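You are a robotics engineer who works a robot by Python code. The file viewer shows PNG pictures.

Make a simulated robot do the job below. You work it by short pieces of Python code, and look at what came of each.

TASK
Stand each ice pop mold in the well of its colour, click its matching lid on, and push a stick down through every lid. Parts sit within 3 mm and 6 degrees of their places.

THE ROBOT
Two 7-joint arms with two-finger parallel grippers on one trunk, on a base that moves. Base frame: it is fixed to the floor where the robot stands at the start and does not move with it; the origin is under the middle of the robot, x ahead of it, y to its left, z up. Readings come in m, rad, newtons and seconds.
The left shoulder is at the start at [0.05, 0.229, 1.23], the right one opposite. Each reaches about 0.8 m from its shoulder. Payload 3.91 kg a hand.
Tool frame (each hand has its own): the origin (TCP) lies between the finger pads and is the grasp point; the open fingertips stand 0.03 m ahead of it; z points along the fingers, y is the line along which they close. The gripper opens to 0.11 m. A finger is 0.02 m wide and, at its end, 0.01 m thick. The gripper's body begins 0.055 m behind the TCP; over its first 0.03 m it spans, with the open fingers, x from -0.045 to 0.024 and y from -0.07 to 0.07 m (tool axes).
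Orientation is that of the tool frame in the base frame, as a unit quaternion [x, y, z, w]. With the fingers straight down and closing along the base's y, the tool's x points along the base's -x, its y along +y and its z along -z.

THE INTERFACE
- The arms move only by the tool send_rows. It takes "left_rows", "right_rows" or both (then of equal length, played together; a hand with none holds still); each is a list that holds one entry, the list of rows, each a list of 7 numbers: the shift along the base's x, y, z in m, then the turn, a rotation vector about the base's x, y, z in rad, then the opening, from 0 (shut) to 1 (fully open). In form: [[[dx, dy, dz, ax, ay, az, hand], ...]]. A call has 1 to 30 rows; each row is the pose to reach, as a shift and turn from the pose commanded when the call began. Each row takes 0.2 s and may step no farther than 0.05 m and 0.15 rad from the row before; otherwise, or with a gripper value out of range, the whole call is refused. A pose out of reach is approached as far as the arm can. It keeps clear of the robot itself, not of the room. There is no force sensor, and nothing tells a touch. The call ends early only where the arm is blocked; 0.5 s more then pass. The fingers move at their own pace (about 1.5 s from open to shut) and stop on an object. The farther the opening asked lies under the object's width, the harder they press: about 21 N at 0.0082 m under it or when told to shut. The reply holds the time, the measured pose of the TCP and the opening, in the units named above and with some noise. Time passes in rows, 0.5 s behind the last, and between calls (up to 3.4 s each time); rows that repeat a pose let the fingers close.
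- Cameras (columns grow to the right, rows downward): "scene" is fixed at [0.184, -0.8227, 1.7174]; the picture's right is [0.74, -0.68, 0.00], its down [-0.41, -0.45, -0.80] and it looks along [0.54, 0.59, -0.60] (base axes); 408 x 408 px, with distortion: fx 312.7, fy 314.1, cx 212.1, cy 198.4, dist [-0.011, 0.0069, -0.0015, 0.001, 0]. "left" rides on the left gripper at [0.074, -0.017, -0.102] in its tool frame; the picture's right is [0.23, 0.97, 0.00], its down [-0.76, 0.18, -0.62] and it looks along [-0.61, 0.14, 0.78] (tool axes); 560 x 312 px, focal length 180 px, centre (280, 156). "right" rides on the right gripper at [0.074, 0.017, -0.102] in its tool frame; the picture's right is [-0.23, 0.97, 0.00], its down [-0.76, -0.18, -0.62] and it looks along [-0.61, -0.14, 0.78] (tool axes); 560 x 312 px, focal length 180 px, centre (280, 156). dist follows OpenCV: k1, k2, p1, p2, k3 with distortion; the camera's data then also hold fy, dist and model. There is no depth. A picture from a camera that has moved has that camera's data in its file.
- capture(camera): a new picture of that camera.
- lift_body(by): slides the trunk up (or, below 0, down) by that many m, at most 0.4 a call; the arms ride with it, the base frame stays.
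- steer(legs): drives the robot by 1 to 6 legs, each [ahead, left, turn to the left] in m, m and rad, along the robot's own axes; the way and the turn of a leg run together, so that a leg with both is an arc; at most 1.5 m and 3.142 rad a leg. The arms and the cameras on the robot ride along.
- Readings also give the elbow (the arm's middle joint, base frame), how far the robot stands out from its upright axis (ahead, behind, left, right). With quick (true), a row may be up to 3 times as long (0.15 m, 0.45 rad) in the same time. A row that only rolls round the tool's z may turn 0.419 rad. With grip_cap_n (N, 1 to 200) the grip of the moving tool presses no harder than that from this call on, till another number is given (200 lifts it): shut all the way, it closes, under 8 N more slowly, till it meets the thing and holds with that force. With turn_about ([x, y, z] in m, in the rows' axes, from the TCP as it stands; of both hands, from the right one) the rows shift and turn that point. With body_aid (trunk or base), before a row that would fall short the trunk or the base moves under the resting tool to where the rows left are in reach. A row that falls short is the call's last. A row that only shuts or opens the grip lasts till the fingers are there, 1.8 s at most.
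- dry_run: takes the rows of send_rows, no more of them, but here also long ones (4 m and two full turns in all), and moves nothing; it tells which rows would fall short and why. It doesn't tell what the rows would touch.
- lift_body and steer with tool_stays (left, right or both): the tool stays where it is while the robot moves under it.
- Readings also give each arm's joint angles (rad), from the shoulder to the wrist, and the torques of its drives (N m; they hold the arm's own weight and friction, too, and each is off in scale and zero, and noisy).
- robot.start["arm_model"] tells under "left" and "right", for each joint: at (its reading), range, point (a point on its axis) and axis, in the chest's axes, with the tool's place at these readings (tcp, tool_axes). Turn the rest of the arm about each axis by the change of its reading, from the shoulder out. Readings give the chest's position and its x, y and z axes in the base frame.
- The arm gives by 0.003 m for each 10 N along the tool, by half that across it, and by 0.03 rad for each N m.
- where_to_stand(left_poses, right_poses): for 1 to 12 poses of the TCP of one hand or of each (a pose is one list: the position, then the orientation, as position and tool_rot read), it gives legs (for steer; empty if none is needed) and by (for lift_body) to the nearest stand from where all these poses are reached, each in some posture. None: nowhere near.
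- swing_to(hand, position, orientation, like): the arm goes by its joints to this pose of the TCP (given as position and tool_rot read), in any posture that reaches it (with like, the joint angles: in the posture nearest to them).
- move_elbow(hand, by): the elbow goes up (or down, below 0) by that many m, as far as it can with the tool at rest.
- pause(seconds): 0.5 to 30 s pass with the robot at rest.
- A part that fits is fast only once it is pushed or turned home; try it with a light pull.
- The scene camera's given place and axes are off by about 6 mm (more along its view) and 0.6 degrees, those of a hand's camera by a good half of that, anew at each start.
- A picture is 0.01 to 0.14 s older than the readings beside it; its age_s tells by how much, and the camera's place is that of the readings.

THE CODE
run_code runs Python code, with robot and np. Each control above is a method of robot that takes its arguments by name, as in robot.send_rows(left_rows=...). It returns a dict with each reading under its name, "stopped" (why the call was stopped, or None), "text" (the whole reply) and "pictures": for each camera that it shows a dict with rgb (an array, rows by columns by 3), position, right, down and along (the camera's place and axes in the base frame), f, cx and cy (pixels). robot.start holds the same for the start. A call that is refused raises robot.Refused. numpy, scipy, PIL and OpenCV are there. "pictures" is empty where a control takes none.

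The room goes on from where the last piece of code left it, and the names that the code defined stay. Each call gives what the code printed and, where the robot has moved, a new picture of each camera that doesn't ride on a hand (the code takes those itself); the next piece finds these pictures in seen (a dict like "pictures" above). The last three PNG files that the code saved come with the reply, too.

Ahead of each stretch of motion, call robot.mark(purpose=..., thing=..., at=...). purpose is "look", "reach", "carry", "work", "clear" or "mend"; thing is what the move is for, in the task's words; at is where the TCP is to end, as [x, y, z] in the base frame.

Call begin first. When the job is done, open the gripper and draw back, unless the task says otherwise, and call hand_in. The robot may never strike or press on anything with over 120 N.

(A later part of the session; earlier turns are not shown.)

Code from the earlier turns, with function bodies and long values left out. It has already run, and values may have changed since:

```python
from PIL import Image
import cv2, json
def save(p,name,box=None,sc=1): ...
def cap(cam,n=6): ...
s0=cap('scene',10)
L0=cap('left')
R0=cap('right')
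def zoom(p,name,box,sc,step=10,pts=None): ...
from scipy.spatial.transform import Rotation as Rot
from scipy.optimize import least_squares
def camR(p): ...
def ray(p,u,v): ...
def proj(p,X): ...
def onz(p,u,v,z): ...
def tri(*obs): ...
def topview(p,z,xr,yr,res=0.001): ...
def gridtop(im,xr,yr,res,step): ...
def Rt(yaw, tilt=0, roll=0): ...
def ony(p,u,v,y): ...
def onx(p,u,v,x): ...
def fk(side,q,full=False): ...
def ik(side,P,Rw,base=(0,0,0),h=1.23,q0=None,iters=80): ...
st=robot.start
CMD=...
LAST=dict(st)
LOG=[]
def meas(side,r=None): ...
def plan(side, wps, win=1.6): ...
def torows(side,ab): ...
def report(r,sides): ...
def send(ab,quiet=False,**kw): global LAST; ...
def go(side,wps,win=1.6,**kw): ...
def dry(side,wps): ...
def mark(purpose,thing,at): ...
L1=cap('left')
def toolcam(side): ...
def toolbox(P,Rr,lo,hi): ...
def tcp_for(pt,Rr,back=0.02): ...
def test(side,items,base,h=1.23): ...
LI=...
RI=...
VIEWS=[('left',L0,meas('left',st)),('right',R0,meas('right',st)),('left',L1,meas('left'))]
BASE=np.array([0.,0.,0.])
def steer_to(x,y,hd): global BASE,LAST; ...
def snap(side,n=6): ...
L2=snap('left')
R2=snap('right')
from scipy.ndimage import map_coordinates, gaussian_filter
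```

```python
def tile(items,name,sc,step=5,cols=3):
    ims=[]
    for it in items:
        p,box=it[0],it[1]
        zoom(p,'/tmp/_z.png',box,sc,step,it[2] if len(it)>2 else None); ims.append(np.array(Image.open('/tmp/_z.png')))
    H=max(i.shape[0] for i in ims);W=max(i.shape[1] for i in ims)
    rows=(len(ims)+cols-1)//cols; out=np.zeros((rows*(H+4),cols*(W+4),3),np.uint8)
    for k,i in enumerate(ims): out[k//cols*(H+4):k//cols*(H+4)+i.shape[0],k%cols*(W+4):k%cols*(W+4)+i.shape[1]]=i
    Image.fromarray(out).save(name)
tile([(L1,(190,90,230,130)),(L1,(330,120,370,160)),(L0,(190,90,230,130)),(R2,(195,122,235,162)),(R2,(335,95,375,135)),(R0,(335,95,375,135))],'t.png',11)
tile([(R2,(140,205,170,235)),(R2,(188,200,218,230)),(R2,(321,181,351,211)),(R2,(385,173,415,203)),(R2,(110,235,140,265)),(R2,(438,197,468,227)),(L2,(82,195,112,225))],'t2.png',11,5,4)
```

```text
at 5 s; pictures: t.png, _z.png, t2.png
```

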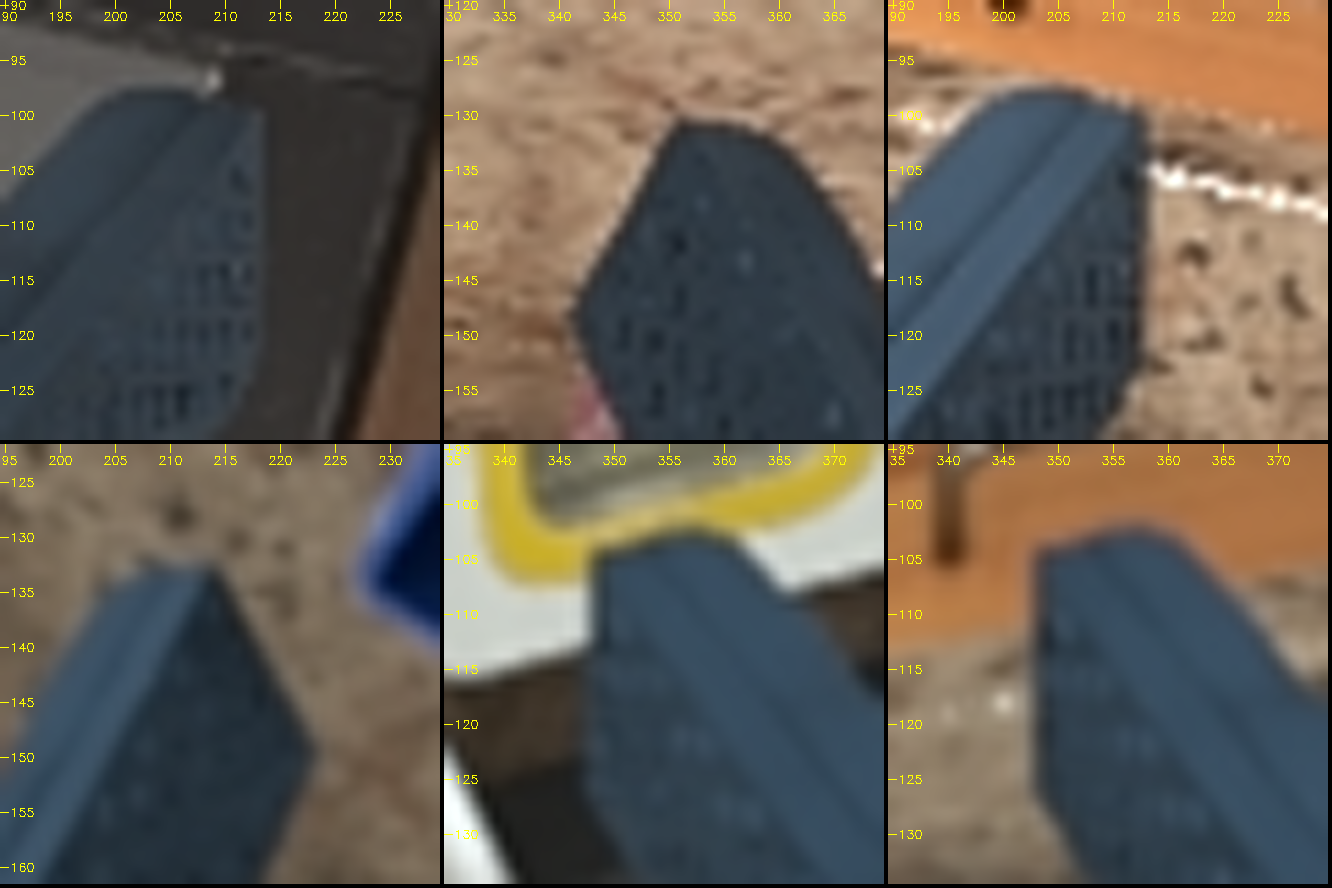

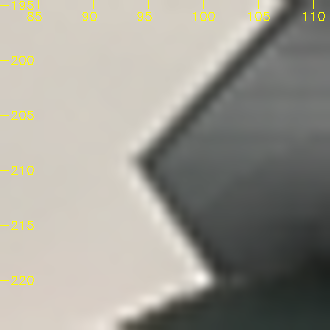

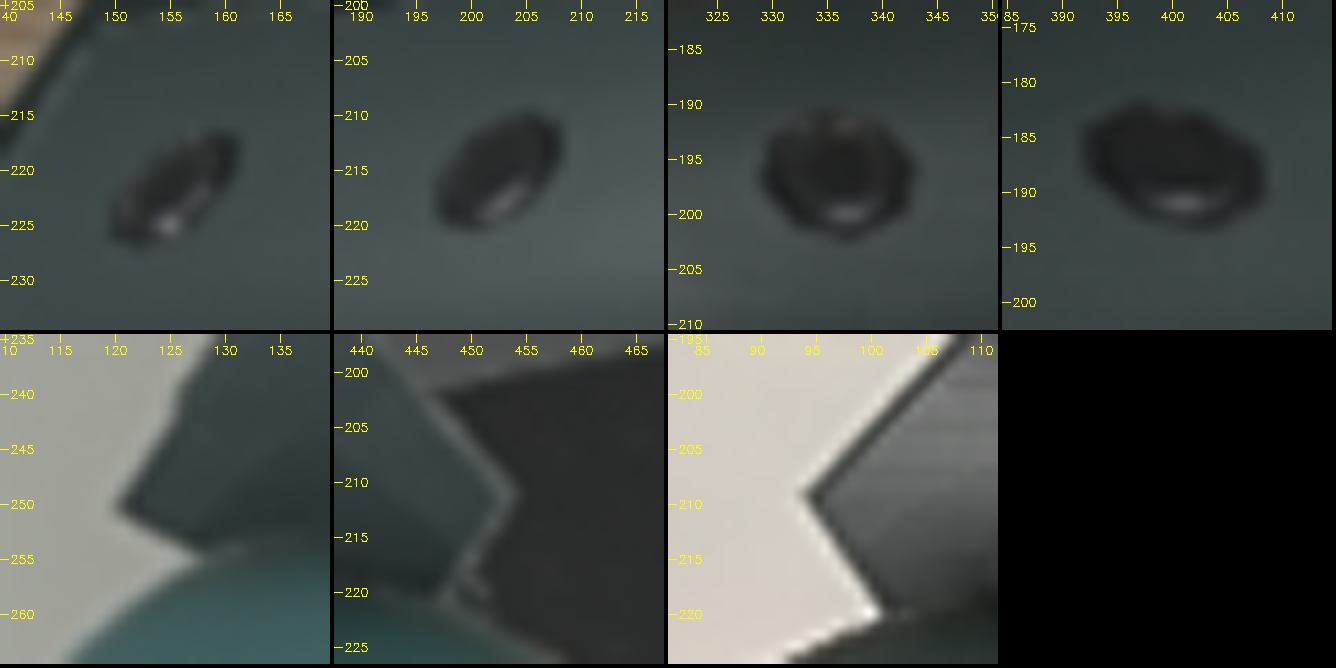

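```python
def zoomim(p,box,sc,step=10,pts=None):
    x0,y0,x1,y1=[int(a) for a in box]; H,W=p['rgb'].shape[:2]; x0=max(x0,0);y0=max(y0,0);x1=min(x1,W);y1=min(y1,H)
    im=np.ascontiguousarray(cv2.resize(p['rgb'][y0:y1,x0:x1],None,fx=sc,fy=sc,interpolation=cv2.INTER_CUBIC))
    if step:
        for x in range((x0+step-1)//step*step,x1,step):
            X=int((x-x0+.5)*sc); cv2.line(im,(X,0),(X,8),(255,255,0),1); cv2.putText(im,str(x),(X-12,20),0,.4,(255,255,0),1)
        for y in range((y0+step-1)//step*step,y1,step):
            Y=int((y-y0+.5)*sc); cv2.line(im,(0,Y),(8,Y),(255,255,0),1); cv2.putText(im,str(y),(10,Y+4),0,.4,(255,255,0),1)
    for poly in (pts if pts is not None else []):
        q=(np.array(poly)-[x0-.5,y0-.5])*sc
        if np.abs(q).max()>1e5: continue
        if len(q)==1: cv2.drawMarker(im,tuple(int(a) for a in q[0]),(0,255,255),0,8,1)
        else: cv2.polylines(im,[np.round(q*16).astype(np.int32)],True,(0,255,255),1,cv2.LINE_AA,4)
    return im
def zoom(p,name,box,sc,step=10,pts=None): Image.fromarray(zoomim(p,box,sc,step,pts)).save(name)
def mosaic(ims,name,cols=3):
    H=max(i.shape[0] for i in ims);W=max(i.shape[1] for i in ims)
    rows=(len(ims)+cols-1)//cols; out=np.zeros((rows*(H+4),cols*(W+4),3),np.uint8)
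    for k,i in enumerate(ims): out[k//cols*(H+4):k//cols*(H+4)+i.shape[0],k%cols*(W+4):k%cols*(W+4)+i.shape[1]]=i
    Image.fromarray(out).save(name)
def tile(items,name,sc,step=5,cols=3): mosaic([zoomim(it[0],it[1],sc,step,it[2] if len(it)>2 else None) for it in items],name,cols)
TC={s:(toolcam(s)['position'],camR(toolcam(s))) for s in ['left','right']}
def prep(p):
    p['dp']=np.zeros(6)
    if p['side']=='scene': return p
    c,M=TC[p['side']]; T=camR(p)@M.T; P=p['position']-T@c
    p['P0']=(P+p['tool'][0])/2; p['T0']=Rot.concatenate([Rot.from_matrix(T),p['tool'][1]]).mean().as_matrix(); return p
V=[prep(p) for p in [s0,L0,R0,L1,L2,R2]]
PAR=dict(left=np.zeros(6),right=np.zeros(6),scene=np.zeros(6),zc=np.array([0.915]),
  tray=np.array([0.627,-0.108,0.963,np.radians(-5.7),0.064,0.071,0.0245,0.0325,0.012]),
  gf=np.array([0.024,-0.063,0.025,0.045, 0.024,0.057,-0.075, 0.01,0.03]))
def rv(v): return cv2.Rodrigues(np.array(v,float))[0]
def mk(pos,M,src):
    d=dict(position=pos,right=M[:,0],down=M[:,1],along=M[:,2],f=src['f'],cx=src['cx'],cy=src['cy'])
    for k in ['dist','fy','rgb']:
        if k in src: d[k]=src[k]
    return d
def tcam(side,par=None):
    par=par or PAR; c,M=TC[side]; m=par[side]
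    return mk(c+m[:3],rv(m[3:])@M,dict(f=180.4,cx=280.,cy=156.))
def toolpose(p,dp=None):
    dp=p['dp'] if dp is None else dp
    return p['P0']+dp[:3],rv(dp[3:])@p['T0']
def cal(p,par=None,dp=None):
    par=par or PAR
    if p.get('side','scene')=='scene':
        m=par['scene']; return mk(p['position']+m[:3],rv(m[3:])@camR(p),p)
    c,M=TC[p['side']]; m=par[p['side']]; P,T=toolpose(p,dp)
    return mk(P+T@(c+m[:3]),T@rv(m[3:])@M,p)
def rays(c,uv):
    uv=np.asarray(uv,float)
    if 'dist' in c:
        K=np.array([[c['f'],0,c['cx']],[0,c['fy'],c['cy']],[0,0,1]]); xy=cv2.undistortPoints(uv[:,None],K,np.array(c['dist']))[:,0]
    else: xy=(uv-[c['cx'],c['cy']])/c['f']
    return np.c_[xy,np.ones(len(xy))]@np.array([c['right'],c['down'],c['along']])
def onzs(c,uv,z):
    d=rays(c,uv); return c['position']+d*((z-c['position'][2])/d[:,2])[:,None]
def rrect(a,b,r,n=5,m=4):
    # half sizes a (x) and b (y); points and outward normals
    P=[];N=[]
    for k,(sx,sy) in enumerate([(1,1),(-1,1),(-1,-1),(1,-1)]):
        for t in (np.arange(m)+.5)/m*np.pi/2+k*np.pi/2:
            nn=np.array([np.cos(t),np.sin(t)]); P.append(np.array([sx*(a-r),sy*(b-r)])+r*nn);N.append(nn)
        nn=np.array([[0,1],[-1,0],[0,-1],[1,0]][k]); 
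        for t in (np.arange(n)+.5)/n*2-1:
            P.append([[-t*(a-r),b],[-a,-t*(b-r)],[t*(a-r),-b],[a,t*(b-r)]][k]);N.append(nn)
    return np.array(P,float),np.array(N,float)
WI=dict(green=(-.5,1),blue=(-.5,0),purple=(-.5,-1),red=(.5,1),orange=(.5,0),yellow=(.5,-1))
def well(c,t=None):
    t=PAR['tray'] if t is None else t
    return np.array([t[0],t[1],t[2]])+rv([0,0,t[3]])@[WI[c][0]*t[4],WI[c][1]*t[5],0]
def ringpts(t):
    P,N=rrect(*t[6:9]); Z=rv([0,0,t[3]]); P=np.c_[P,np.zeros(len(P))]@Z.T; N=np.c_[N,np.zeros(len(N))]@Z.T
    return np.vstack([P+well(c,t) for c in WI]),np.vstack([N]*6),np.repeat(list(WI),len(P))
HUE=dict(red=0,orange=25,yellow=52,green=125,blue=220,purple=272)
def huematch(rgb,c,smin=0.33,tol=None):
    hsv=cv2.cvtColor(np.float32(rgb).reshape(-1,1,3)/255,cv2.COLOR_RGB2HSV).reshape(np.shape(rgb))
    d=np.abs((hsv[...,0]-HUE[c]+180)%360-180)
    return (d<(tol or dict(red=12,orange=11,yellow=12,green=35,blue=14,purple=22)[c]))&(hsv[...,1]>smin)
def samp(im,uv):
    uv=np.asarray(uv); return np.stack([map_coordinates(im[...,k].astype(float),[uv[...,1],uv[...,0]],order=1,mode='nearest') for k in range(im.shape[2])],-1)
def ringedges(p,rng=2.5):
    c=cal(p); X,N,col=ringpts(PAR['tray']); uv=proj(c,X); tn=proj(c,X+1e-4*np.cross(N,[0,0,1]))-uv
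    n=np.c_[tn[:,1],-tn[:,0]]; n/=np.linalg.norm(n,axis=1)[:,None]; dn=proj(c,X+1e-3*N)-uv; sc=(dn*n).sum(1); n*=np.sign(sc)[:,None]; sc=np.abs(sc)
    H,W=p['rgb'].shape[:2]; out=[]
    front=(X-c['position'])@c['along']>0.03
    s=np.arange(-rng-2,rng+2.01,0.25)
    for i in range(len(X)):
        if not(front[i] and 4<uv[i,0]<W-5 and 4<uv[i,1]<H-5) or sc[i]<0.2: continue
        pr=samp(p['rgb'],uv[i]+s[:,None]*n[i]); w=pr.min(1); g=gaussian_filter(np.gradient(w),2); g[:8]=0;g[-8:]=0
        k=g.argmax()
        if g[k]<3 or k<=8 or k>=len(s)-9: continue
        a,b=pr[k-6],pr[k+6]
        if not huematch(a[None],col[i],0.25)[0] or b.min()<140 or (b.max()-b.min())>0.2*b.max(): continue
        kk=k+0.5*(g[k-1]-g[k+1])/(g[k-1]-2*g[k]+g[k+1])
        out.append((i,*(uv[i]+(s[0]+kk*0.25)*n[i]),*n[i]))
    return np.array(out).reshape(-1,5)
def countermask(p):
    hsv=cv2.cvtColor(cv2.GaussianBlur(p['rgb'],(0,0),1.2).astype(np.float32)/255,cv2.COLOR_RGB2HSV)
    m=(hsv[...,0]>12)&(hsv[...,0]<48)&(hsv[...,1]>0.14)&(hsv[...,1]<0.52)&(hsv[...,2]>0.22)
    return m.astype(np.uint8)
def rect(p,res=0.0015,xr=(0.515,1.08),yr=(-0.85,0.62)):
    c=cal(p); xs=np.arange(xr[0],xr[1],res); ys=np.arange(yr[0],yr[1],res); X,Y=np.meshgrid(xs,ys,indexing='ij')
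    P=np.stack([X.ravel(),Y.ravel(),np.full(X.size,PAR['zc'][0])],1); D=P-c['position']; dep=D@c['along']
    uv=proj(c,P).reshape(X.shape+(2,)).astype(np.float32); uv[(dep<0.03).reshape(X.shape)]=-50
    g=cv2.remap(p['rgb'].astype(np.float32).mean(2),uv[...,0],uv[...,1],cv2.INTER_CUBIC)
    m=cv2.remap(countermask(p),uv[...,0],uv[...,1],cv2.INTER_NEAREST)>0
    # keep off the microwave, rack and tray
    for lo,hi in [((0.735,-0.385,0),(1.2,0.125,1.2)),((0.74,0.125,0),(0.82,0.35,1.04)),((0.54,-0.235,0),(0.71,0.015,0.965))]:
        t1=(np.array(lo)-c['position'])/D;t2=(np.array(hi)-c['position'])/D
        hit=(np.minimum(t1,t2).max(1)<np.minimum(np.maximum(t1,t2).min(1),1.0))&(np.maximum(t1,t2).min(1)>0); m&=~hit.reshape(X.shape)
    fp=(np.linalg.norm(D,axis=1)**2/abs(D[0,2])/c['f']*(dep/np.linalg.norm(D,axis=1))**1.5).reshape(X.shape)
    m&=fp<0.0065
    return g,m,P.reshape(X.shape+(3,)),c,fp
def texmatch(ra,rb,hw=14,sr=7,stride=16):
    ga,ma,P,ca,fa=ra; gb,mb,_,cb,fb=rb
    ga=gaussian_filter(ga,1.0)-gaussian_filter(ga,6);gb=gaussian_filter(gb,1.0)-gaussian_filter(gb,6)
    ok=cv2.blur((ma&mb).astype(np.float32),(2*hw+9,2*hw+9))>0.97; A=[];B=[];res=P[1,0,0]-P[0,0,0]; o=hw+sr
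    for i in range(o,ga.shape[0]-o,stride):
        for j in range(o,ga.shape[1]-o,stride):
            if not ok[i,j]: continue
            r=cv2.matchTemplate(gb[i-o:i+o+1,j-o:j+o+1],ga[i-hw:i+hw+1,j-hw:j+hw+1],cv2.TM_CCOEFF_NORMED)
            a,b=np.unravel_index(r.argmax(),r.shape)
            if r[a,b]<0.62 or min(a,b)==0 or max(a,b)==2*sr: continue
            da=.5*(r[a-1,b]-r[a+1,b])/(r[a-1,b]-2*r[a,b]+r[a+1,b]); db=.5*(r[a,b-1]-r[a,b+1])/(r[a,b-1]-2*r[a,b]+r[a,b+1])
            A.append(P[i,j]);B.append(P[i,j]+[(a+da-sr)*res,(b+db-sr)*res,0])
    if len(A)<3: return None
    A=np.array(A);B=np.array(B)
    if len(A)>40: k=np.random.RandomState(0).choice(len(A),40,replace=False);A=A[k];B=B[k]
    return proj(ca,A),proj(cb,B)
GF={'left':dict(screw=[(154.7,183.6),(225.5,194.3),(370.7,216.1),(421.6,223.4)],corner=[(93.6,209.2),(462.2,255.6)],
      tips=[(1,-.055,213.0,99.3),(-1,-.055,213.0,123.5),(1,.055,350.8,130.2),(-1,.055,341.0,148.3),(1,.03735,331.2,125.8),(-1,.03735,322.5,144.5),(1,-.03735,236.8,104.7)]),
    'right':dict(screw=[(155.4,221.7),(202.5,215.1),(335.9,196.4),(400.2,187.7)],corner=[(119.8,250.8),(454.5,211.0)],
      tips=[(1,-.055,214.0,132.4),(-1,-.055,223.3,149.5),(1,.055,347.6,104.3),(-1,.055,347.4,126.3)])}
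def gripres(par):
    g=par['gf']; out=[]
    for s in GF:
        c=tcam(s,par); f=GF[s]
        out.append((proj(c,[[g[0],y,g[1]] for y in (-g[3],-g[2],g[2],g[3])])-f['screw']).ravel()/0.35)
        out.append((proj(c,[[g[4],y,g[6]] for y in (-g[5],g[5])])-f['corner']).ravel()/0.6)
        t=np.array(f['tips']); out.append((proj(c,np.c_[t[:,0]*g[7],t[:,1],np.full(len(t),g[8])])-t[:,2:]).ravel()/0.5)
    out.append([(g[7]-.01)/.0005,(g[8]-.03)/.0007,(g[0]-.024)/.003,(g[4]-.024)/.003])
    return np.concatenate(out)
TM={}
def bundle(pairs=True,rng=2.5,ringviews=None):
    for p in V:
        if ringviews is None or 'ring' not in p or any(p is q for q in ringviews): p['ring']=ringedges(p,rng) if not p.get('noring') else np.zeros((0,5))
    if pairs:
        RC=[rect(p) for p in V]
        for i in range(len(V)):
            for j in range(i):
                if pairs=='new' and (i,j) in TM: continue
                TM[i,j]=texmatch(RC[i],RC[j])
    keys=list(PAR); sizes=[len(PAR[k]) for k in keys]; n0=sum(sizes); off=dict(zip(keys,np.cumsum([0]+sizes)))
    x0=np.concatenate([PAR[k] for k in keys]+[p['dp'] for p in V])
    def un(x): return {k:x[off[k]:off[k]+len(PAR[k])] for k in keys},x[n0:].reshape(-1,6)
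    def blocks(x,only=None):
        par,dp=un(x); C=[cal(p,par,dp[i]) for i,p in enumerate(V)]; X=ringpts(par['tray'])[0]; out={}
        if only is None:
            out['g']=gripres(par)
            out['pr']=np.concatenate([par[s]/np.r_[[.003]*3,[.005]*3] for s in ['left','right']]+[par['scene']/np.r_[[.006]*3,[.008]*3]])
        for i,p in enumerate(V):
            if only is not None and i!=only: continue
            out['dp',i]=dp[i]/np.r_[[.0006]*3,[.0009]*3]
            e=p['ring']
            if len(e): out['ring',i]=((proj(C[i],X[e[:,0].astype(int)])-e[:,1:3])*e[:,3:5]).sum(1)/0.6
        for (i,j),m in TM.items():
            if m is None or (only is not None and only not in (i,j)): continue
            A=onzs(C[i],m[0],par['zc'][0]);B=onzs(C[j],m[1],par['zc'][0])
            out['tex',i,j]=np.concatenate([(proj(C[j],A)-m[1]).ravel(),(proj(C[i],B)-m[0]).ravel()])/1.0
        return out
    x=x0.copy()
    for it in range(6):
        b=blocks(x); ks=list(b); st_=dict(zip(ks,np.cumsum([0]+[len(b[k]) for k in ks]))); r=np.concatenate([b[k] for k in ks]); J=np.zeros((len(r),len(x)))
        for k in range(len(x)):
            xx=x.copy(); xx[k]+=1e-6; bb=blocks(xx,None if k<n0 else (k-n0)//6)
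            for kk in bb: J[st_[kk]:st_[kk]+len(bb[kk]),k]=(bb[kk]-b[kk])/1e-6
        w=np.concatenate([np.ones(len(b[k])) if k in('pr',) or k[0]=='dp' else 1/(1+(b[k]/(1.0 if it>1 else 4))**2) for k in ks])
        Hs=J.T@(J*w[:,None])+1e-3*np.eye(len(x)); dx=-np.linalg.solve(Hs,J.T@(w*r)); x+=dx
    par,dp=un(x); sd=np.sqrt(np.diag(np.linalg.inv(Hs))); sp,_=un(sd)
    for k in keys: PAR[k]=par[k].copy(); print(k,np.round(PAR[k]*1000,1),'+-',np.round(sp[k]*1000,1))
    for i,p in enumerate(V): p['dp']=dp[i].copy()
    return blocks(x)
import time; t0=time.time()
b=bundle(rng=3); b=bundle(); print(time.time()-t0)
print({k:(len(v),round(float(np.sqrt(np.mean(v**2))),2)) for k,v in b.items()})
print(np.round(b['g'],1))
def ringpolys(c): 
    X=ringpts(PAR['tray'])[0]; return [proj(c,x) for x in X.reshape(6,-1,3)]
zoom(R2,'r.png',(310,0,510,125),6,10,ringpolys(cal(R2)))
```

```text
left [-4.2 -1.4  2.5  3.5 -1.4 -2.1] +- [0.3 0.2 0.8 1.  1.9 1.2]
right [ 1.4  0.3 -0.4  1.5 -7.2 -1.7] +- [0.3 0.2 0.9 1.  2.  1.4]
scene [ 0.3 -6.1  4.7 -4.1 -2.4  0.2] +- [3.5 2.3 3.5 2.4 4.  1.7]
zc [907.4] +- [1.2]
tray [ 634.9 -109.   957.9  -91.1   66.    72.1   24.6   32.5   16. ] +- [0.8 0.5 1.1 2.  0.3 0.2 0.1 0.1 0.5]
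gf [ 23.2 -63.4  24.8  45.2  22.3  54.6 -73.1   9.6  29.1] +- [0.5 0.9 0.2 0.4 0.6 0.5 0.9 0.2 0.8]
left [-4.4 -1.4  1.9  3.9 -0.  -2.4] +- [0.3 0.2 0.9 0.9 1.7 1.1]
right [ 1.2  0.4 -1.   2.1 -6.2 -1.7] +- [0.3 0.2 1.  0.8 1.7 1.2]
scene [-0.2 -6.6  5.9 -4.5 -2.3 -0.1] +- [3.3 2.4 3.4 2.5 3.8 1.6]
zc [907.5] +- [1.3]
tray [ 635.4 -109.1  957.6  -90.8   66.2   72.1   24.5   32.6   13.6] +- [0.7 0.4 1.2 1.5 0.2 0.1 0.1 0.1 0.4]
gf [ 23.  -64.   24.8  45.2  22.2  54.6 -73.7   9.6  28.6] +- [0.5 1.  0.2 0.4 0.5 0.5 1.  0.2 0.9]
18.87864112854004
{'g': (50, 0.62), 'pr': (18, 0.68), ('dp', 0): (6, 0.0), ('ring', 0): (124, 0.24), ('dp', 1): (6, 0.59), ('ring', 1): (89, 0.24), ('dp', 2): (6, 0.55), ('ring', 2): (133, 0.25), ('dp', 3): (6, 0.42), ('ring', 3): (165, 0.29), ('dp', 4): (6, 0.21), ('dp', 5): (6, 0.38), ('ring', 5): (202, 0.21), ('tex', 1, 0): (36, 0.1), ('tex', 2, 0): (160, 0.09), ('tex', 2, 1): (160, 0.07), ('tex', 3, 1): (160, 0.06), ('tex', 3, 2): (160, 0.11), ('tex', 4, 3): (16, 0.15), ('tex', 5, 0): (160, 0.08), ('tex', 5, 1): (36, 0.13), ('tex', 5, 2): (160, 0.07)}
[ 0.2  0.2  0.1 -0.2  0.  -0.5 -0.2  0.3 -0.8 -0.  -0.1 -0.2  0.3  1.1  0.1 -1.5  0.8 -0.2 -0.   0.6 -0.4 -0.2 -0.7  0.6  1.3  0.9 -0.4  0.3  0.1
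  0.2  0.2  0.2  0.1 -0.7 -0.1 -0.2 -0.9  0.4  0.5 -0.8  0.8  0.4  0.3 -0.5  0.4 -1.  -0.8 -2.  -0.3 -0.6]
at 5 s; pictures: r.png
```

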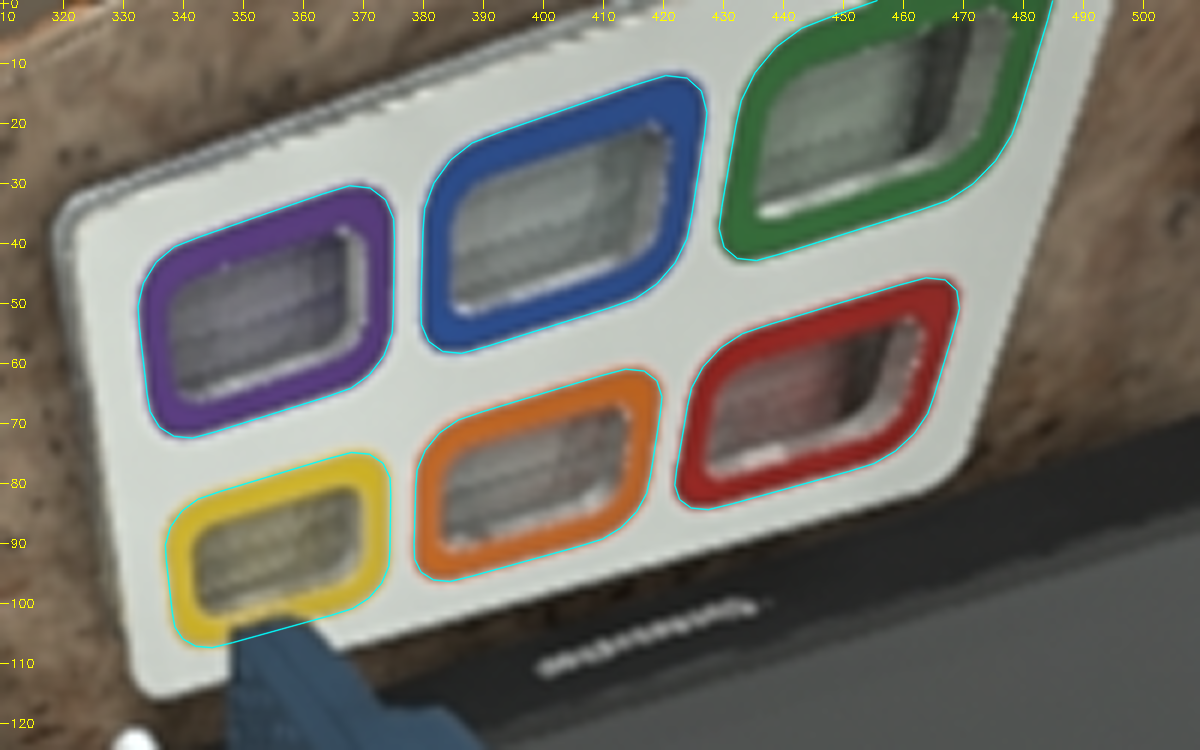

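```python
def prism(a,b,r,z,m=5):
    P=[]
    for k,(sx,sy) in enumerate([(1,1),(-1,1),(-1,-1),(1,-1)]):
        for t in np.linspace(0,np.pi/2,m)+k*np.pi/2:
            P.append([sx*(a-r)+r*np.cos(t),sy*(b-r)+r*np.sin(t),z])
    return np.array(P)
def hull(c,X):
    uv=proj(c,X); idx=cv2.convexHull(uv.astype(np.float32),returnPoints=False)[:,0]; h=uv[idx]
    if np.sum(h[:,0]*np.roll(h[:,1],-1)-h[:,1]*np.roll(h[:,0],-1))<0: h=h[::-1]
    return h
def hullnorm(h):
    e=np.roll(h,-1,0)-h; L=np.linalg.norm(e,axis=1); return e,L,np.c_[e[:,1],-e[:,0]]/np.maximum(L,1e-9)[:,None]
def sdist(h,pts):
    e,L,n=hullnorm(h); k=L>1e-6; return ((pts[:,None]-h[None,k])*n[None,k]).sum(2).max(1)
def gripmask(p):
    if p.get('side','scene')=='scene': return np.zeros(p['rgb'].shape[:2],bool)
    if 'gm' in p: return p['gm']
    c=tcam(p['side']); m=np.zeros(p['rgb'].shape[:2],np.uint8); w=p['grip']/2
    for sg in (-1,1):
        for (y1,z0,z1) in [(0.0105,-0.055,0.0295),(0.016,-0.055,0.002)]:
            X=np.array([[x,sg*(w+y),z] for x in (-.0102,.0102) for y in (0,y1) for z in (z0,z1)])
            cv2.fillConvexPoly(m,np.round(hull(c,X)*16).astype(np.int32),1,8,4)
    X=np.array([[x,y,z] for x in (-.024,.0235) for y in (-.056,.056) for z in (-.055,-.075)])
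    cv2.fillConvexPoly(m,np.round(hull(c,X)*16).astype(np.int32),1,8,4); m[235:]=1
    p['gm']=cv2.dilate(m,np.ones((5,5),np.uint8))>0; return p['gm']
def siledges(p,X,col,rng=3,occl=(),step=1.0):
    c=cal(p); h=hull(c,X); e,L,n=hullnorm(h); cs=np.r_[0,np.cumsum(L)]; H,W=p['rgb'].shape[:2]; gm=gripmask(p); out=[]
    s=np.arange(-rng-2,rng+2.01,0.25); oh=[hull(c,o) for o in occl]
    for t in np.arange(0,cs[-1],step):
        k=np.searchsorted(cs,t,'right')-1; u=h[k]+e[k]*(t-cs[k])/L[k]
        if not(3<u[0]<W-4 and 3<u[1]<H-4): continue
        pr=samp(p['rgb'],u+s[:,None]*n[k]); hm=huematch(pr,col,dict(orange=.58,yellow=.55,blue=.5,purple=.3,green=.3,red=.5)[col])
        tr=np.where(hm[:-1]&~hm[1:])[0]; tr=[a for a in tr if 7<=a<len(s)-8 and not hm[a+1:a+8].any()]
        if not tr: continue
        a=min(tr,key=lambda a:abs(s[a])); ci,co=pr[max(a-5,0)],pr[a+7]
        ch=pr-pr.mean(1,keepdims=True)*0.5; d=ch[max(a-5,0)]-ch[a+7]
        if np.linalg.norm(d)<15: continue
        w=(ch-ch[a+7])@d/(d@d); js=[j for j in range(a-5,a+7) if w[j]>=.5>w[j+1]]
        if not js: continue
        j=js[-1]; q=u+(s[j]+.25*(w[j]-.5)/(w[j]-w[j+1]))*n[k]
        if not(1<q[0]<W-2 and 1<q[1]<H-2) or gm[int(round(q[1])),int(round(q[0]))]: continue
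        if any(sdist(o,q[None])[0]<1.5 for o in oh): continue
        out.append(q)
    return np.array(out).reshape(-1,2)
MD=np.array([0.0135,0.0225,0.0115,0.020,0.006,0.085])   # top a,b; bottom a,b; radius; height
def moldpts(x,y,yaw,z0=None,md=None,tilt=(0,0)):
    md=MD if md is None else md; z0=PAR['zc'][0] if z0 is None else z0
    P=np.vstack([prism(md[0],md[1],md[4],md[5]),prism(md[2],md[3],md[4],0)])
    return P@(rv([tilt[0],tilt[1],0])@rv([0,0,yaw])).T+[x,y,z0]
def showfit(items,name,size=330,cols=4):
    ims=[]
    for p,Xs,ed in items:
        hs=[hull(cal(p),X) for X in Xs]; al=np.vstack(hs); c0=(al.min(0)+al.max(0))/2; r=int(np.ptp(al,axis=0).max()/2+6); sc=size/(2*r)
        box=(int(c0[0])-r,int(c0[1])-r,int(c0[0])+r,int(c0[1])+r); im=zoomim(p,box,sc,0,hs)
        for q in (ed if ed is not None else []): cv2.circle(im,tuple(np.round((q-[max(box[0],0)-.5,max(box[1],0)-.5])*sc).astype(int).tolist()),1,(255,0,255),-1)
        ims.append(im)
    mosaic(ims,name,cols)
def center(p,col,uv,z):  return onz(cal(p),*uv,z)
MOLD=dict(yellow=[*center(R2,0,(295.5,132),.993)[:2],np.radians(-8)],blue=[*center(R2,0,(238.5,130),.993)[:2],np.radians(45)],
 purple=[*center(s0,0,(281.3,245),.993)[:2],np.radians(25)],green=[*center(s0,0,(361,245.5),.993)[:2],np.radians(-76)],
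 red=[*center(L2,0,(285,100),.993)[:2],np.radians(-25)],orange=[*center(L2,0,(281.5,134),.993)[:2],np.radians(0)])
MV=dict(yellow=[s0,L0,R2,R0],blue=[s0,R2,R0,L0],purple=[s0,R2],green=[s0],red=[L2],orange=[L2])
def fitmolds(cols,shape=True,rng=3):
    global MD
    ED={(c,i):siledges(p,moldpts(*MOLD[c]),c,rng) for c in cols for i,p in enumerate(MV[c])}
    C={(c,i):cal(p) for c in cols for i,p in enumerate(MV[c])}
    def f(x):
        md=x[:6] if shape else MD; out=[(x[:6]-MD)/0.02]
        for k,c in enumerate(cols):
            X=moldpts(*x[6+3*k:9+3*k],md=md)
            for i,p in enumerate(MV[c]):
                if len(ED[c,i]): out.append(sdist(hull(C[c,i],X),ED[c,i]))
        return np.concatenate(out)
    r=least_squares(f,np.r_[MD,np.concatenate([MOLD[c] for c in cols])],loss='cauchy',f_scale=0.4,x_scale=np.r_[[.001]*6,[.001,.001,.05]*len(cols)])
    if shape: MD=r.x[:6]
    for k,c in enumerate(cols): MOLD[c]=list(r.x[6+3*k:9+3*k])
    return ED,np.median(np.abs(r.fun))
for it in range(3): ED,m=fitmolds(['yellow','blue','purple'],it>0,4 if it<2 else 2)
print(MD*1000,m)
for it in range(3): ED2,m=fitmolds(['green','red','orange'],False,3 if it<2 else 2)
ED.update(ED2)
for c in MOLD: print(c,np.round(MOLD[c][:2],4),np.degrees(MOLD[c][2]))
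showfit([(p,[moldpts(*MOLD[c])],ED[c,i]) for c in MOLD for i,p in enumerate(MV[c])],'t.png',280,5)
```

```text
[10.9363 23.7618 10.7602 21.1581 -0.3635 87.0371] 0.2339371910055319
yellow [ 0.6763 -0.3084] -9.19310256461211
blue [ 0.6331 -0.4077] 35.412383718841866
purple [ 0.8307 -0.4581] 26.31350420106538
green [ 1.0164 -0.6333] -70.66430909531331
red [0.8996 0.2027] -13.682033747046326
orange [1.0432 0.202 ] -20.855262534384206
at 5 s; pictures: t.png
```

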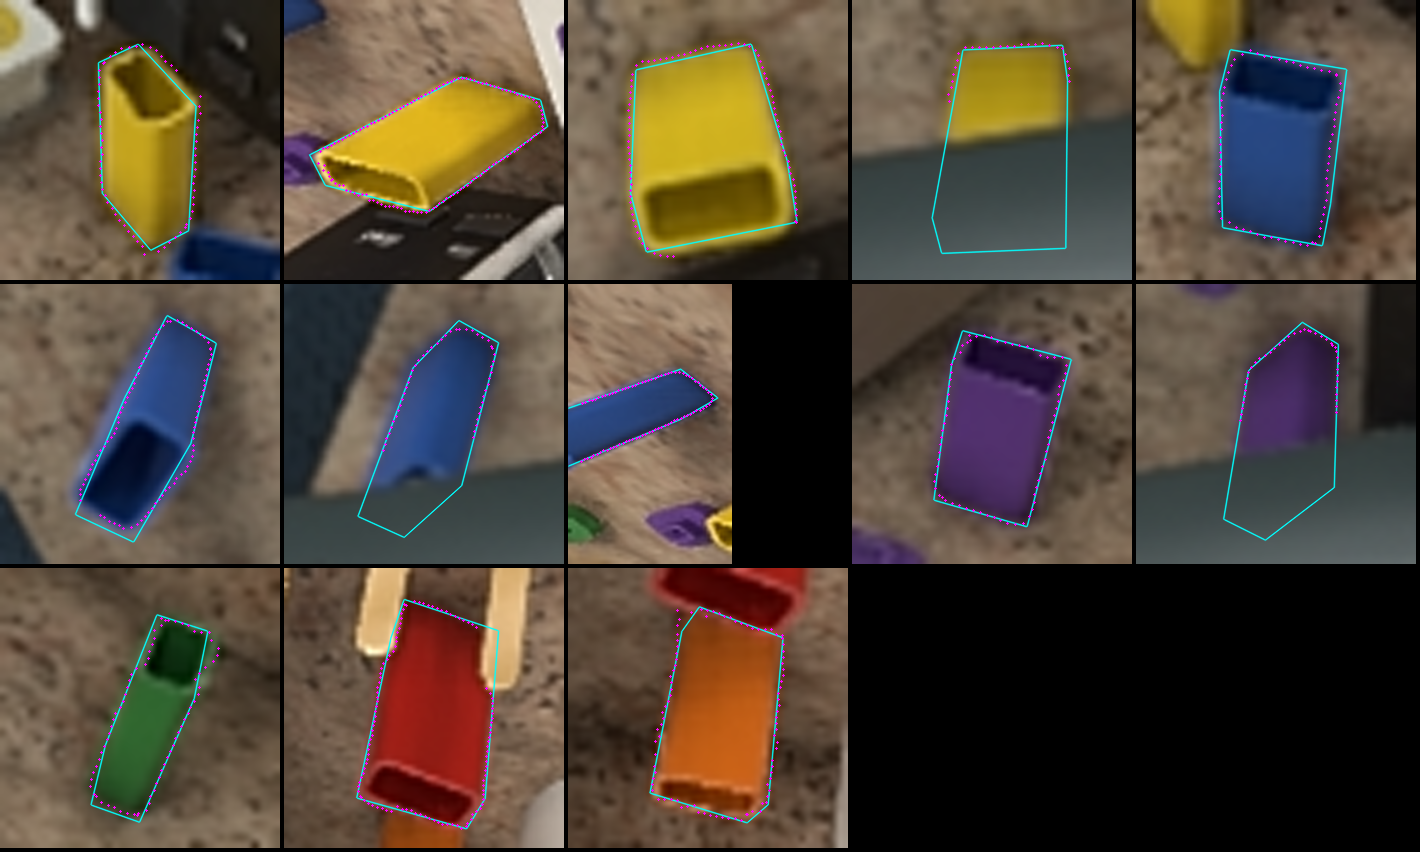

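```python
FEAT=dict(blue=[-1,0,1],purple=[0,-1,1],green=[-1,1,0],yellow=[0,1,-1],red=[1,-1,0],orange=[1,0,-1])
SMIN=dict(orange=.5,yellow=.5,blue=.35,purple=.25,green=.25,red=.4)
def siledges(p,X,col,rng=3,occl=(),step=1.0):
    c=cal(p); h=hull(c,X); e,L,n=hullnorm(h); cs=np.r_[0,np.cumsum(L)]; H,W=p['rgb'].shape[:2]; gm=gripmask(p); out=[]
    s=np.arange(-rng-2,rng+2.01,0.25); oh=[hull(c,o) for o in occl]; im=p['rgb'].astype(float)
    ts=np.arange(0,cs[-1],step); ks=np.searchsorted(cs,ts,'right')-1; U=h[ks]+e[ks]*((ts-cs[ks])/L[ks])[:,None]
    PR=samp(im,U[:,None]+s[None,:,None]*n[ks][:,None]); HM=huematch(PR,col,SMIN[col]); F=PR@np.array(FEAT[col],float)
    for u,k,hm,f in zip(U,ks,HM,F):
        if not(3<u[0]<W-4 and 3<u[1]<H-4): continue
        g=-gaussian_filter(np.gradient(f),2.0)
        cand=[a for a in range(8,len(s)-8) if g[a]>=g[a-1] and g[a]>g[a+1] and g[a]>1.5 and hm[a-7:a-2].any() and not hm[a+7:a+9].any()]
        if not cand: continue
        a=max(cand,key=lambda a:g[a]); q=u+(s[a]+.25*.5*(g[a-1]-g[a+1])/(g[a-1]-2*g[a]+g[a+1]))*n[k]
        if not(1<q[0]<W-2 and 1<q[1]<H-2) or gm[int(round(q[1])),int(round(q[0]))]: continue
        if any(sdist(o,q[None])[0]<1.5 for o in oh): continue
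        out.append(q)
    return np.array(out).reshape(-1,2)
MD=np.array([0.0135,0.0235,0.012,0.0215,0.006,0.087])
MOLD['orange'][2]=-0.05
def fitmolds(cols,shape=True,rng=3):
    global MD
    oc=lambda c:[moldpts(*MOLD['red'])] if c=='orange' and RED_THERE else []
    ED={(c,i):siledges(p,moldpts(*MOLD[c]),c,rng,oc(c)) for c in cols for i,p in enumerate(MV[c])}
    C={(c,i):cal(p) for c in cols for i,p in enumerate(MV[c])}
    def f(x):
        md=x[:6] if shape else MD; out=[(x[:6]-MD)/0.02]
        for k,c in enumerate(cols):
            X=moldpts(*x[6+3*k:9+3*k],md=md)
            for i,p in enumerate(MV[c]):
                if len(ED[c,i]): out.append(sdist(hull(C[c,i],X),ED[c,i]))
        return np.concatenate(out)
    r=least_squares(f,np.r_[MD,np.concatenate([MOLD[c] for c in cols])],loss='cauchy',f_scale=0.4,x_scale=np.r_[[.001]*6,[.001,.001,.05]*len(cols)])
    if shape: MD=r.x[:6]
    for k,c in enumerate(cols): MOLD[c]=list(r.x[6+3*k:9+3*k])
    return ED,np.median(np.abs(r.fun))
RED_THERE=True
for it in range(3): ED,m=fitmolds(['yellow','blue','purple'],it>0,3 if it<2 else 2)
print(MD*1000,m)
MV['orange']=[L2,L1];MV['red']=[L2]
for it in range(3): ED2,m=fitmolds(['green','red','orange'],False,2)
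ED.update(ED2)
for c in MOLD: print(c,np.round(MOLD[c][:2],4),np.degrees(MOLD[c][2]))
showfit([(p,[moldpts(*MOLD[c])],ED[c,i]) for c in MOLD for i,p in enumerate(MV[c])],'t.png',280,5)
c0,c1,c2,cr0,cr2,cl0=cal(s0),cal(L1),cal(L2),cal(R0),cal(R2),cal(L0); zc=PAR['zc'][0]
for n,(a,b,cc) in dict(s6=((250.3,71.5),(241,133.5),None),s5=((276,71),(254,135),(467,215.5)),s4=((301.5,78),(266,138.5),(482,215.5)),s3=((327.3,81),(278,140.5),(498,213.5)),s2=((355.5,81),(290.5,142),(516,210.5)),s1=((382.5,84.5),(302,144.5),(533,208.5))).items():
    print(n,tri((c2,*a),(c1,*b),*([(cr0,*cc)] if cc else [])))
# roll: tangents
def tang(c,u,v):
    o,d=ray(c,u,v); n=np.array([-d[1],d[0]]); n/=np.linalg.norm(n); return n,n@o[:2]
A=[];bb=[]
for c,u,v,sg in [(c2,303.5,130,1),(c2,300.5,170,1),(c2,347.5,120,-1),(c1,268.5,160,1),(c1,295,160,-1),(c0,167,120,-1),(c0,190,119,1)]:
    n,k=tang(c,u,v); A.append([*n,-sg]); bb.append(k)
print('roll',np.linalg.lstsq(np.array(A),np.array(bb),rcond=None)[:2])
print('mw side',[onz(c2,u,v,zc) for u,v in [(232,5),(244,70),(254,122)]],tri((c2,176,140),(c0,154.5,138)),tri((c1,231,84),(c0,159.5,195)))
print('handle',tri((c0,206,192),(cl0,18,222)),tri((c0,206,235),(cl0,100,158),(cr2,332,123),(c1,55.5,48)))
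print('mw front',tri((c0,243,260),(cr2,276,147)),onz(cr2,318,134,zc+.005),onz(cr2,520,67,zc+.005))
```

```text
[14.1034 24.2515 12.717  22.1568  7.2776 85.8509] 0.19728111284523414
yellow [ 0.6773 -0.3092] -11.460707781530422
blue [ 0.6322 -0.4075] 29.85217958407288
purple [ 0.8316 -0.4576] 23.011957929117308
green [ 1.0207 -0.6329] -78.51152361461885
red [0.9022 0.2029] -20.73557426144455
orange [1.0457 0.2018] -4.566268767310606
s6 (array([0.7902, 0.1564, 1.038 ]), array([0.0004, 0.0004]))
s5 (array([0.786 , 0.1907, 1.0354]), array([0.0004, 0.0013, 0.0016]))
s4 (array([0.7915, 0.2247, 1.0364]), array([0.0003, 0.0009, 0.0011]))
s3 (array([0.7911, 0.2587, 1.0359]), array([0.0006, 0.0004, 0.001 ]))
s2 (array([0.7854, 0.2934, 1.0359]), array([0.0005, 0.0002, 0.0005]))
s1 (array([0.7847, 0.3271, 1.0366]), array([0.0008, 0.0006, 0.0009]))
roll (array([1.0193, 0.3135, 0.0541]), array([0.]))
mw side [array([0.7926, 0.1026, 0.9075]), array([0.9229, 0.1009, 0.9075]), array([1.1493, 0.0992, 0.9075])] (array([0.7564, 0.121 , 1.1706]), array([0.0105, 0.0105])) (array([0.7434, 0.1075, 0.9256]), array([0.0005, 0.0005]))
handle (array([ 0.7016, -0.2401,  1.1489]), array([0.0015, 0.0015])) (array([ 0.7015, -0.2392,  0.9694]), array([0.002 , 0.0011, 0.0008, 0.0026]))
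mw front (array([ 0.7429, -0.3785,  0.9232]), array([0.0004, 0.0004])) [ 0.7531 -0.2718  0.9125] [0.7558 0.1243 0.9125]
at 5 s; pictures: t.png
```

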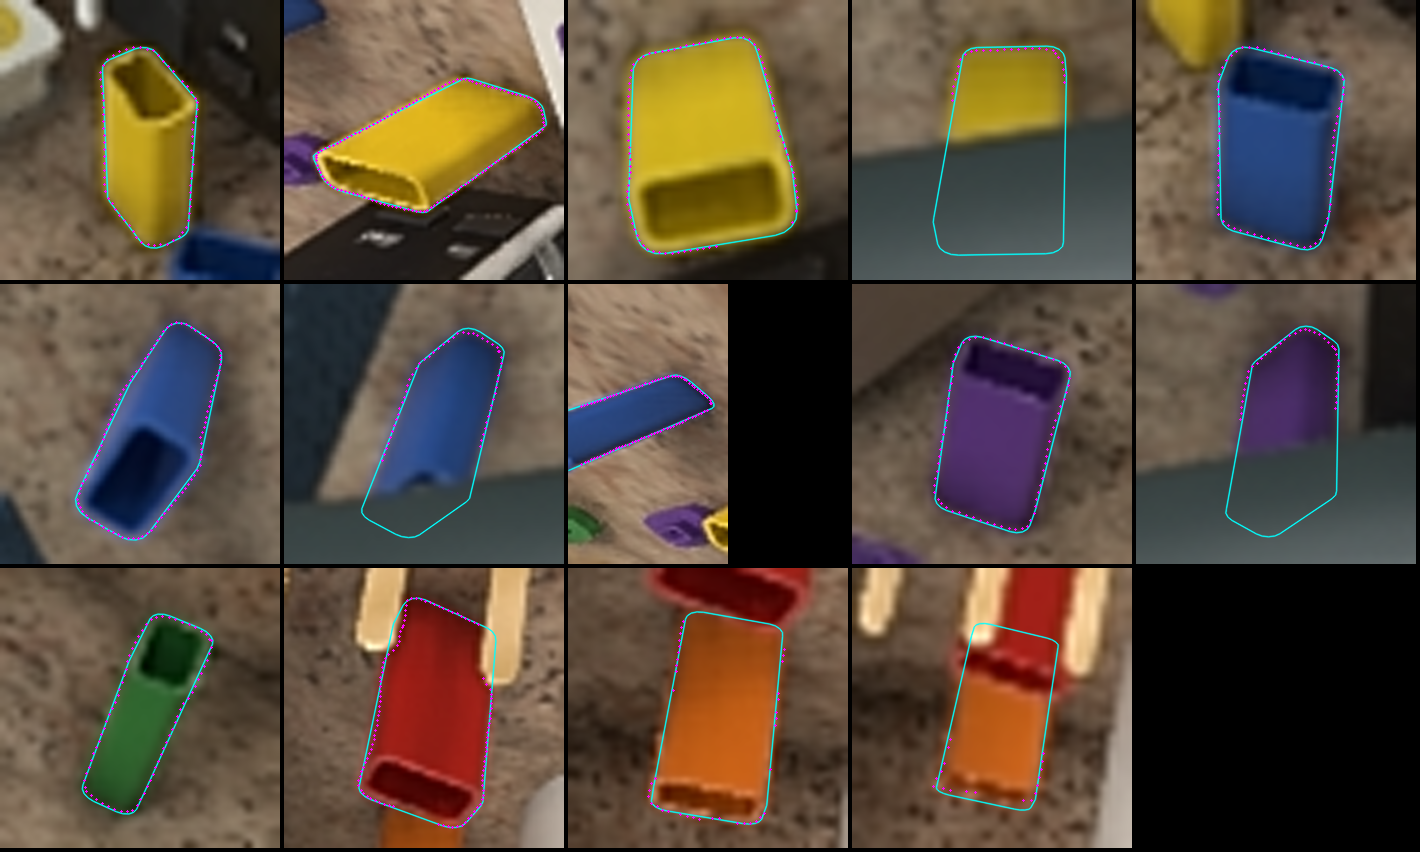

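```python
def moldgrasp(c,t,dyaw=0,depth=0.012,back=0.018):
    x,y,yaw=MOLD[c]; Rr=Rt(np.degrees(yaw)+dyaw,t)
    return tcp_for([x,y,PAR['zc'][0]+MD[5]-depth],Rr,back),Rr
def ikq(side,P,Rr,q0=None):
    q,e,el=ik(side,P,Rr,BASE,1.2295,q0 if q0 is not None else LAST[side+'_joint angles']); print('   ik',round(e,4),np.round(q,2),np.round(el,3)); return q
P,Rr=moldgrasp('red',15); print(P); q=ikq('left',P+[0,0,.05],Rr); q=ikq('left',P,Rr,q)
Po,Ro=moldgrasp('orange',58,2,back=0.022); ikq('left',Po,Ro,q)
Rw=Rt(-5.2,58); ikq('left',tcp_for(well('orange')+[0,0,.028],Rw),Rw); ikq('left',tcp_for(well('orange')+[0,0,.09],Rw),Rw)
w=[(P+[-0.035,0.008,.10],Rr,0.66,0.04),(P+[0,0,.05],Rr,0.66,0.03)]
dry('left',w+[(P,Rr,None)])
mark('reach','red mold',P)
go('left',w)
def snap(side,n=6,add=True):
    p=cap(side,n); p['tool']=meas(side); p['side']=side; p['grip']=LAST[side+'_grip_width']; p['cmd']=list(CMD[side]); prep(p)
    if add: V.append(p)
    return p
L3=snap('left'); zoom(L3,'l.png',(0,0,560,312),2.4,20,[hull(cal(L3),moldpts(*MOLD['red']))])
```

```text
[0.8979 0.2046 0.9987]
   ik 0.0074 [ 1.63  0.85 -1.67  1.2  -1.57  1.27 -2.96] [0.576 0.348 1.241]
   ik 0.007 [ 1.57  0.84 -1.73  1.19 -1.57  1.16 -2.96] [0.578 0.346 1.225]
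   ik 0.0001 [ 1.37  0.7  -1.69  0.94 -2.38  0.43 -2.16] [0.595 0.309 1.178]
   ik 0.0001 [ 1.39  0.21 -1.89  2.09 -2.82  1.83 -1.14] [0.627 0.163 1.167]
   ik 0.0 [ 1.52  0.22 -1.79  2.17 -2.65  1.88 -1.17] [0.633 0.164 1.209]
9 every row is in reach
left t 7.2 pos [0.9002 0.204  1.0473] err mm [ 2.3 -0.6 -1.4] rot err deg [-0.2  -0.04  0.13] grip 0.0724 q [1.592, 0.836, -1.593, 1.155, -1.585, 1.309, -3.011] elbow [0.5794, 0.3447, 1.2299]
at 7 s; pictures: scene, l.png
```

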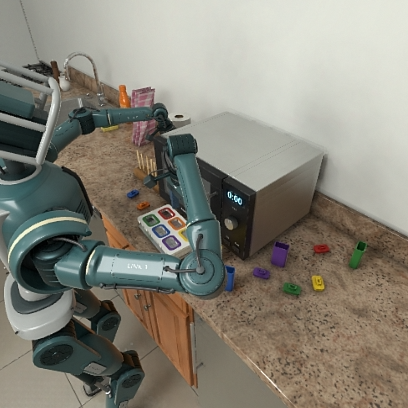

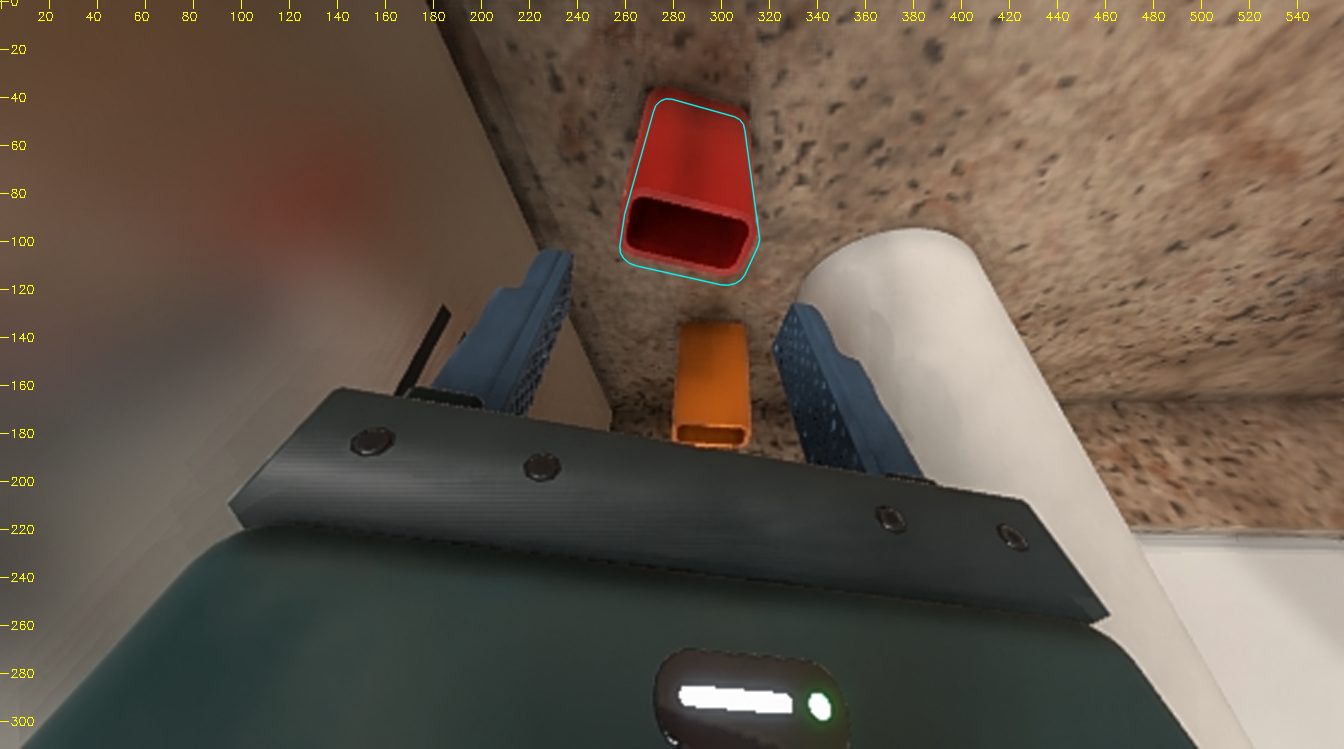

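```python
b=bundle('new'); print(L3['dp']*1000,{k:len(v) for k,v in b.items() if k[0]=='tex' and k[1]==6})
MV['red']=[L3,L2]; MV['orange']=[L3,L2]
MOLD['red'][0]-=0.005
for it in range(3): ED,m=fitmolds(['red','orange'],False,4 if it<2 else 2)
for it in range(2): ED,m=fitmolds(['red','orange','yellow','blue'],True,2)
print(MD*1000,m)
for c in MOLD: print(c,np.round(MOLD[c][:2],4),np.degrees(MOLD[c][2]))
showfit([(p,[moldpts(*MOLD[c])],ED[c,i]) for c in ['red','orange'] for i,p in enumerate(MV[c])],'t.png',520,2)
c3=cal(L3);c2=cal(L2);c1=cal(L1);c0=cal(s0);zc=PAR['zc'][0]
pts=np.array([onz(c3,u,v,zc) for u,v in [(333,120),(345,107),(362,98),(380,95),(398,98)]]);print(pts)
A=[];bb=[]
for c,u,v,sg in [(c2,303.5,130,1),(c2,300.5,170,1),(c2,347.5,120,-1),(c1,268.5,160,1),(c1,295,160,-1),(c0,167,120,-1),(c0,190,119,1),(c3,430,148,-1),(c3,470,220,-1)]:
    n,k=tang(c,u,v); A.append([*n,-sg]); bb.append(k)
ro=np.linalg.lstsq(np.array(A),np.array(bb),rcond=None)[0]; print('roll',ro,np.linalg.norm(pts[:,:2]-ro[:2],axis=1))
print('mw side',[onz(c3,u,v,zc) for u,v in [(181,5),(221,100),(254,170)]])
```

```text
code16:113: RuntimeWarning: invalid value encountered in power
  fp=(np.linalg.norm(D,axis=1)**2/abs(D[0,2])/c['f']*(dep/np.linalg.norm(D,axis=1))**1.5).reshape(X.shape)
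left [-4.5 -1.4  1.2  4.   1.  -2.9] +- [0.3 0.2 1.  0.9 1.5 1.1]
right [ 1.1  0.3 -1.6  2.  -5.5 -2.4] +- [0.3 0.2 1.  0.8 1.6 1.1]
scene [ 0.2 -6.4  5.6 -4.1 -2.6  0.7] +- [3.3 2.4 3.3 2.5 3.8 1.6]
zc [908.3] +- [1.2]
tray [ 635.  -108.9  958.4  -90.    66.1   72.1   24.5   32.6   13.4] +- [0.6 0.4 1.2 1.5 0.2 0.1 0.1 0.1 0.4]
gf [ 22.9 -64.5  24.8  45.2  22.1  54.6 -74.3   9.6  28. ] +- [0.5 1.1 0.2 0.4 0.5 0.5 1.  0.2 1. ]
[ 0.2995 -0.2521 -0.0717 -0.1299 -0.0703 -0.2717] {('tex', 6, 4): 32}
[14.0057 24.0029 12.6225 23.7073  7.9796 85.9201] 0.16714245188870125
yellow [ 0.677  -0.3089] -11.860873779426589
blue [ 0.6321 -0.4074] 29.779279979738515
purple [ 0.8316 -0.4576] 23.011957929117308
green [ 1.0207 -0.6329] -78.51152361461885
red [0.8978 0.2027] -20.49528821202417
orange [1.044  0.2017] -6.238926947263895
[[1.0041 0.2608 0.9083]
 [0.9807 0.2754 0.9083]
 [0.9674 0.2958 0.9083]
 [0.9647 0.318  0.9083]
 [0.9716 0.3425 0.9083]]
roll [1.018  0.3137 0.0542] [0.0547 0.0535 0.0537 0.0534 0.0545]
mw side [array([0.8429, 0.1016, 0.9083]), array([0.9527, 0.0973, 0.9083]), array([1.1421, 0.0983, 0.9083])]
at 7 s; pictures: t.png
```

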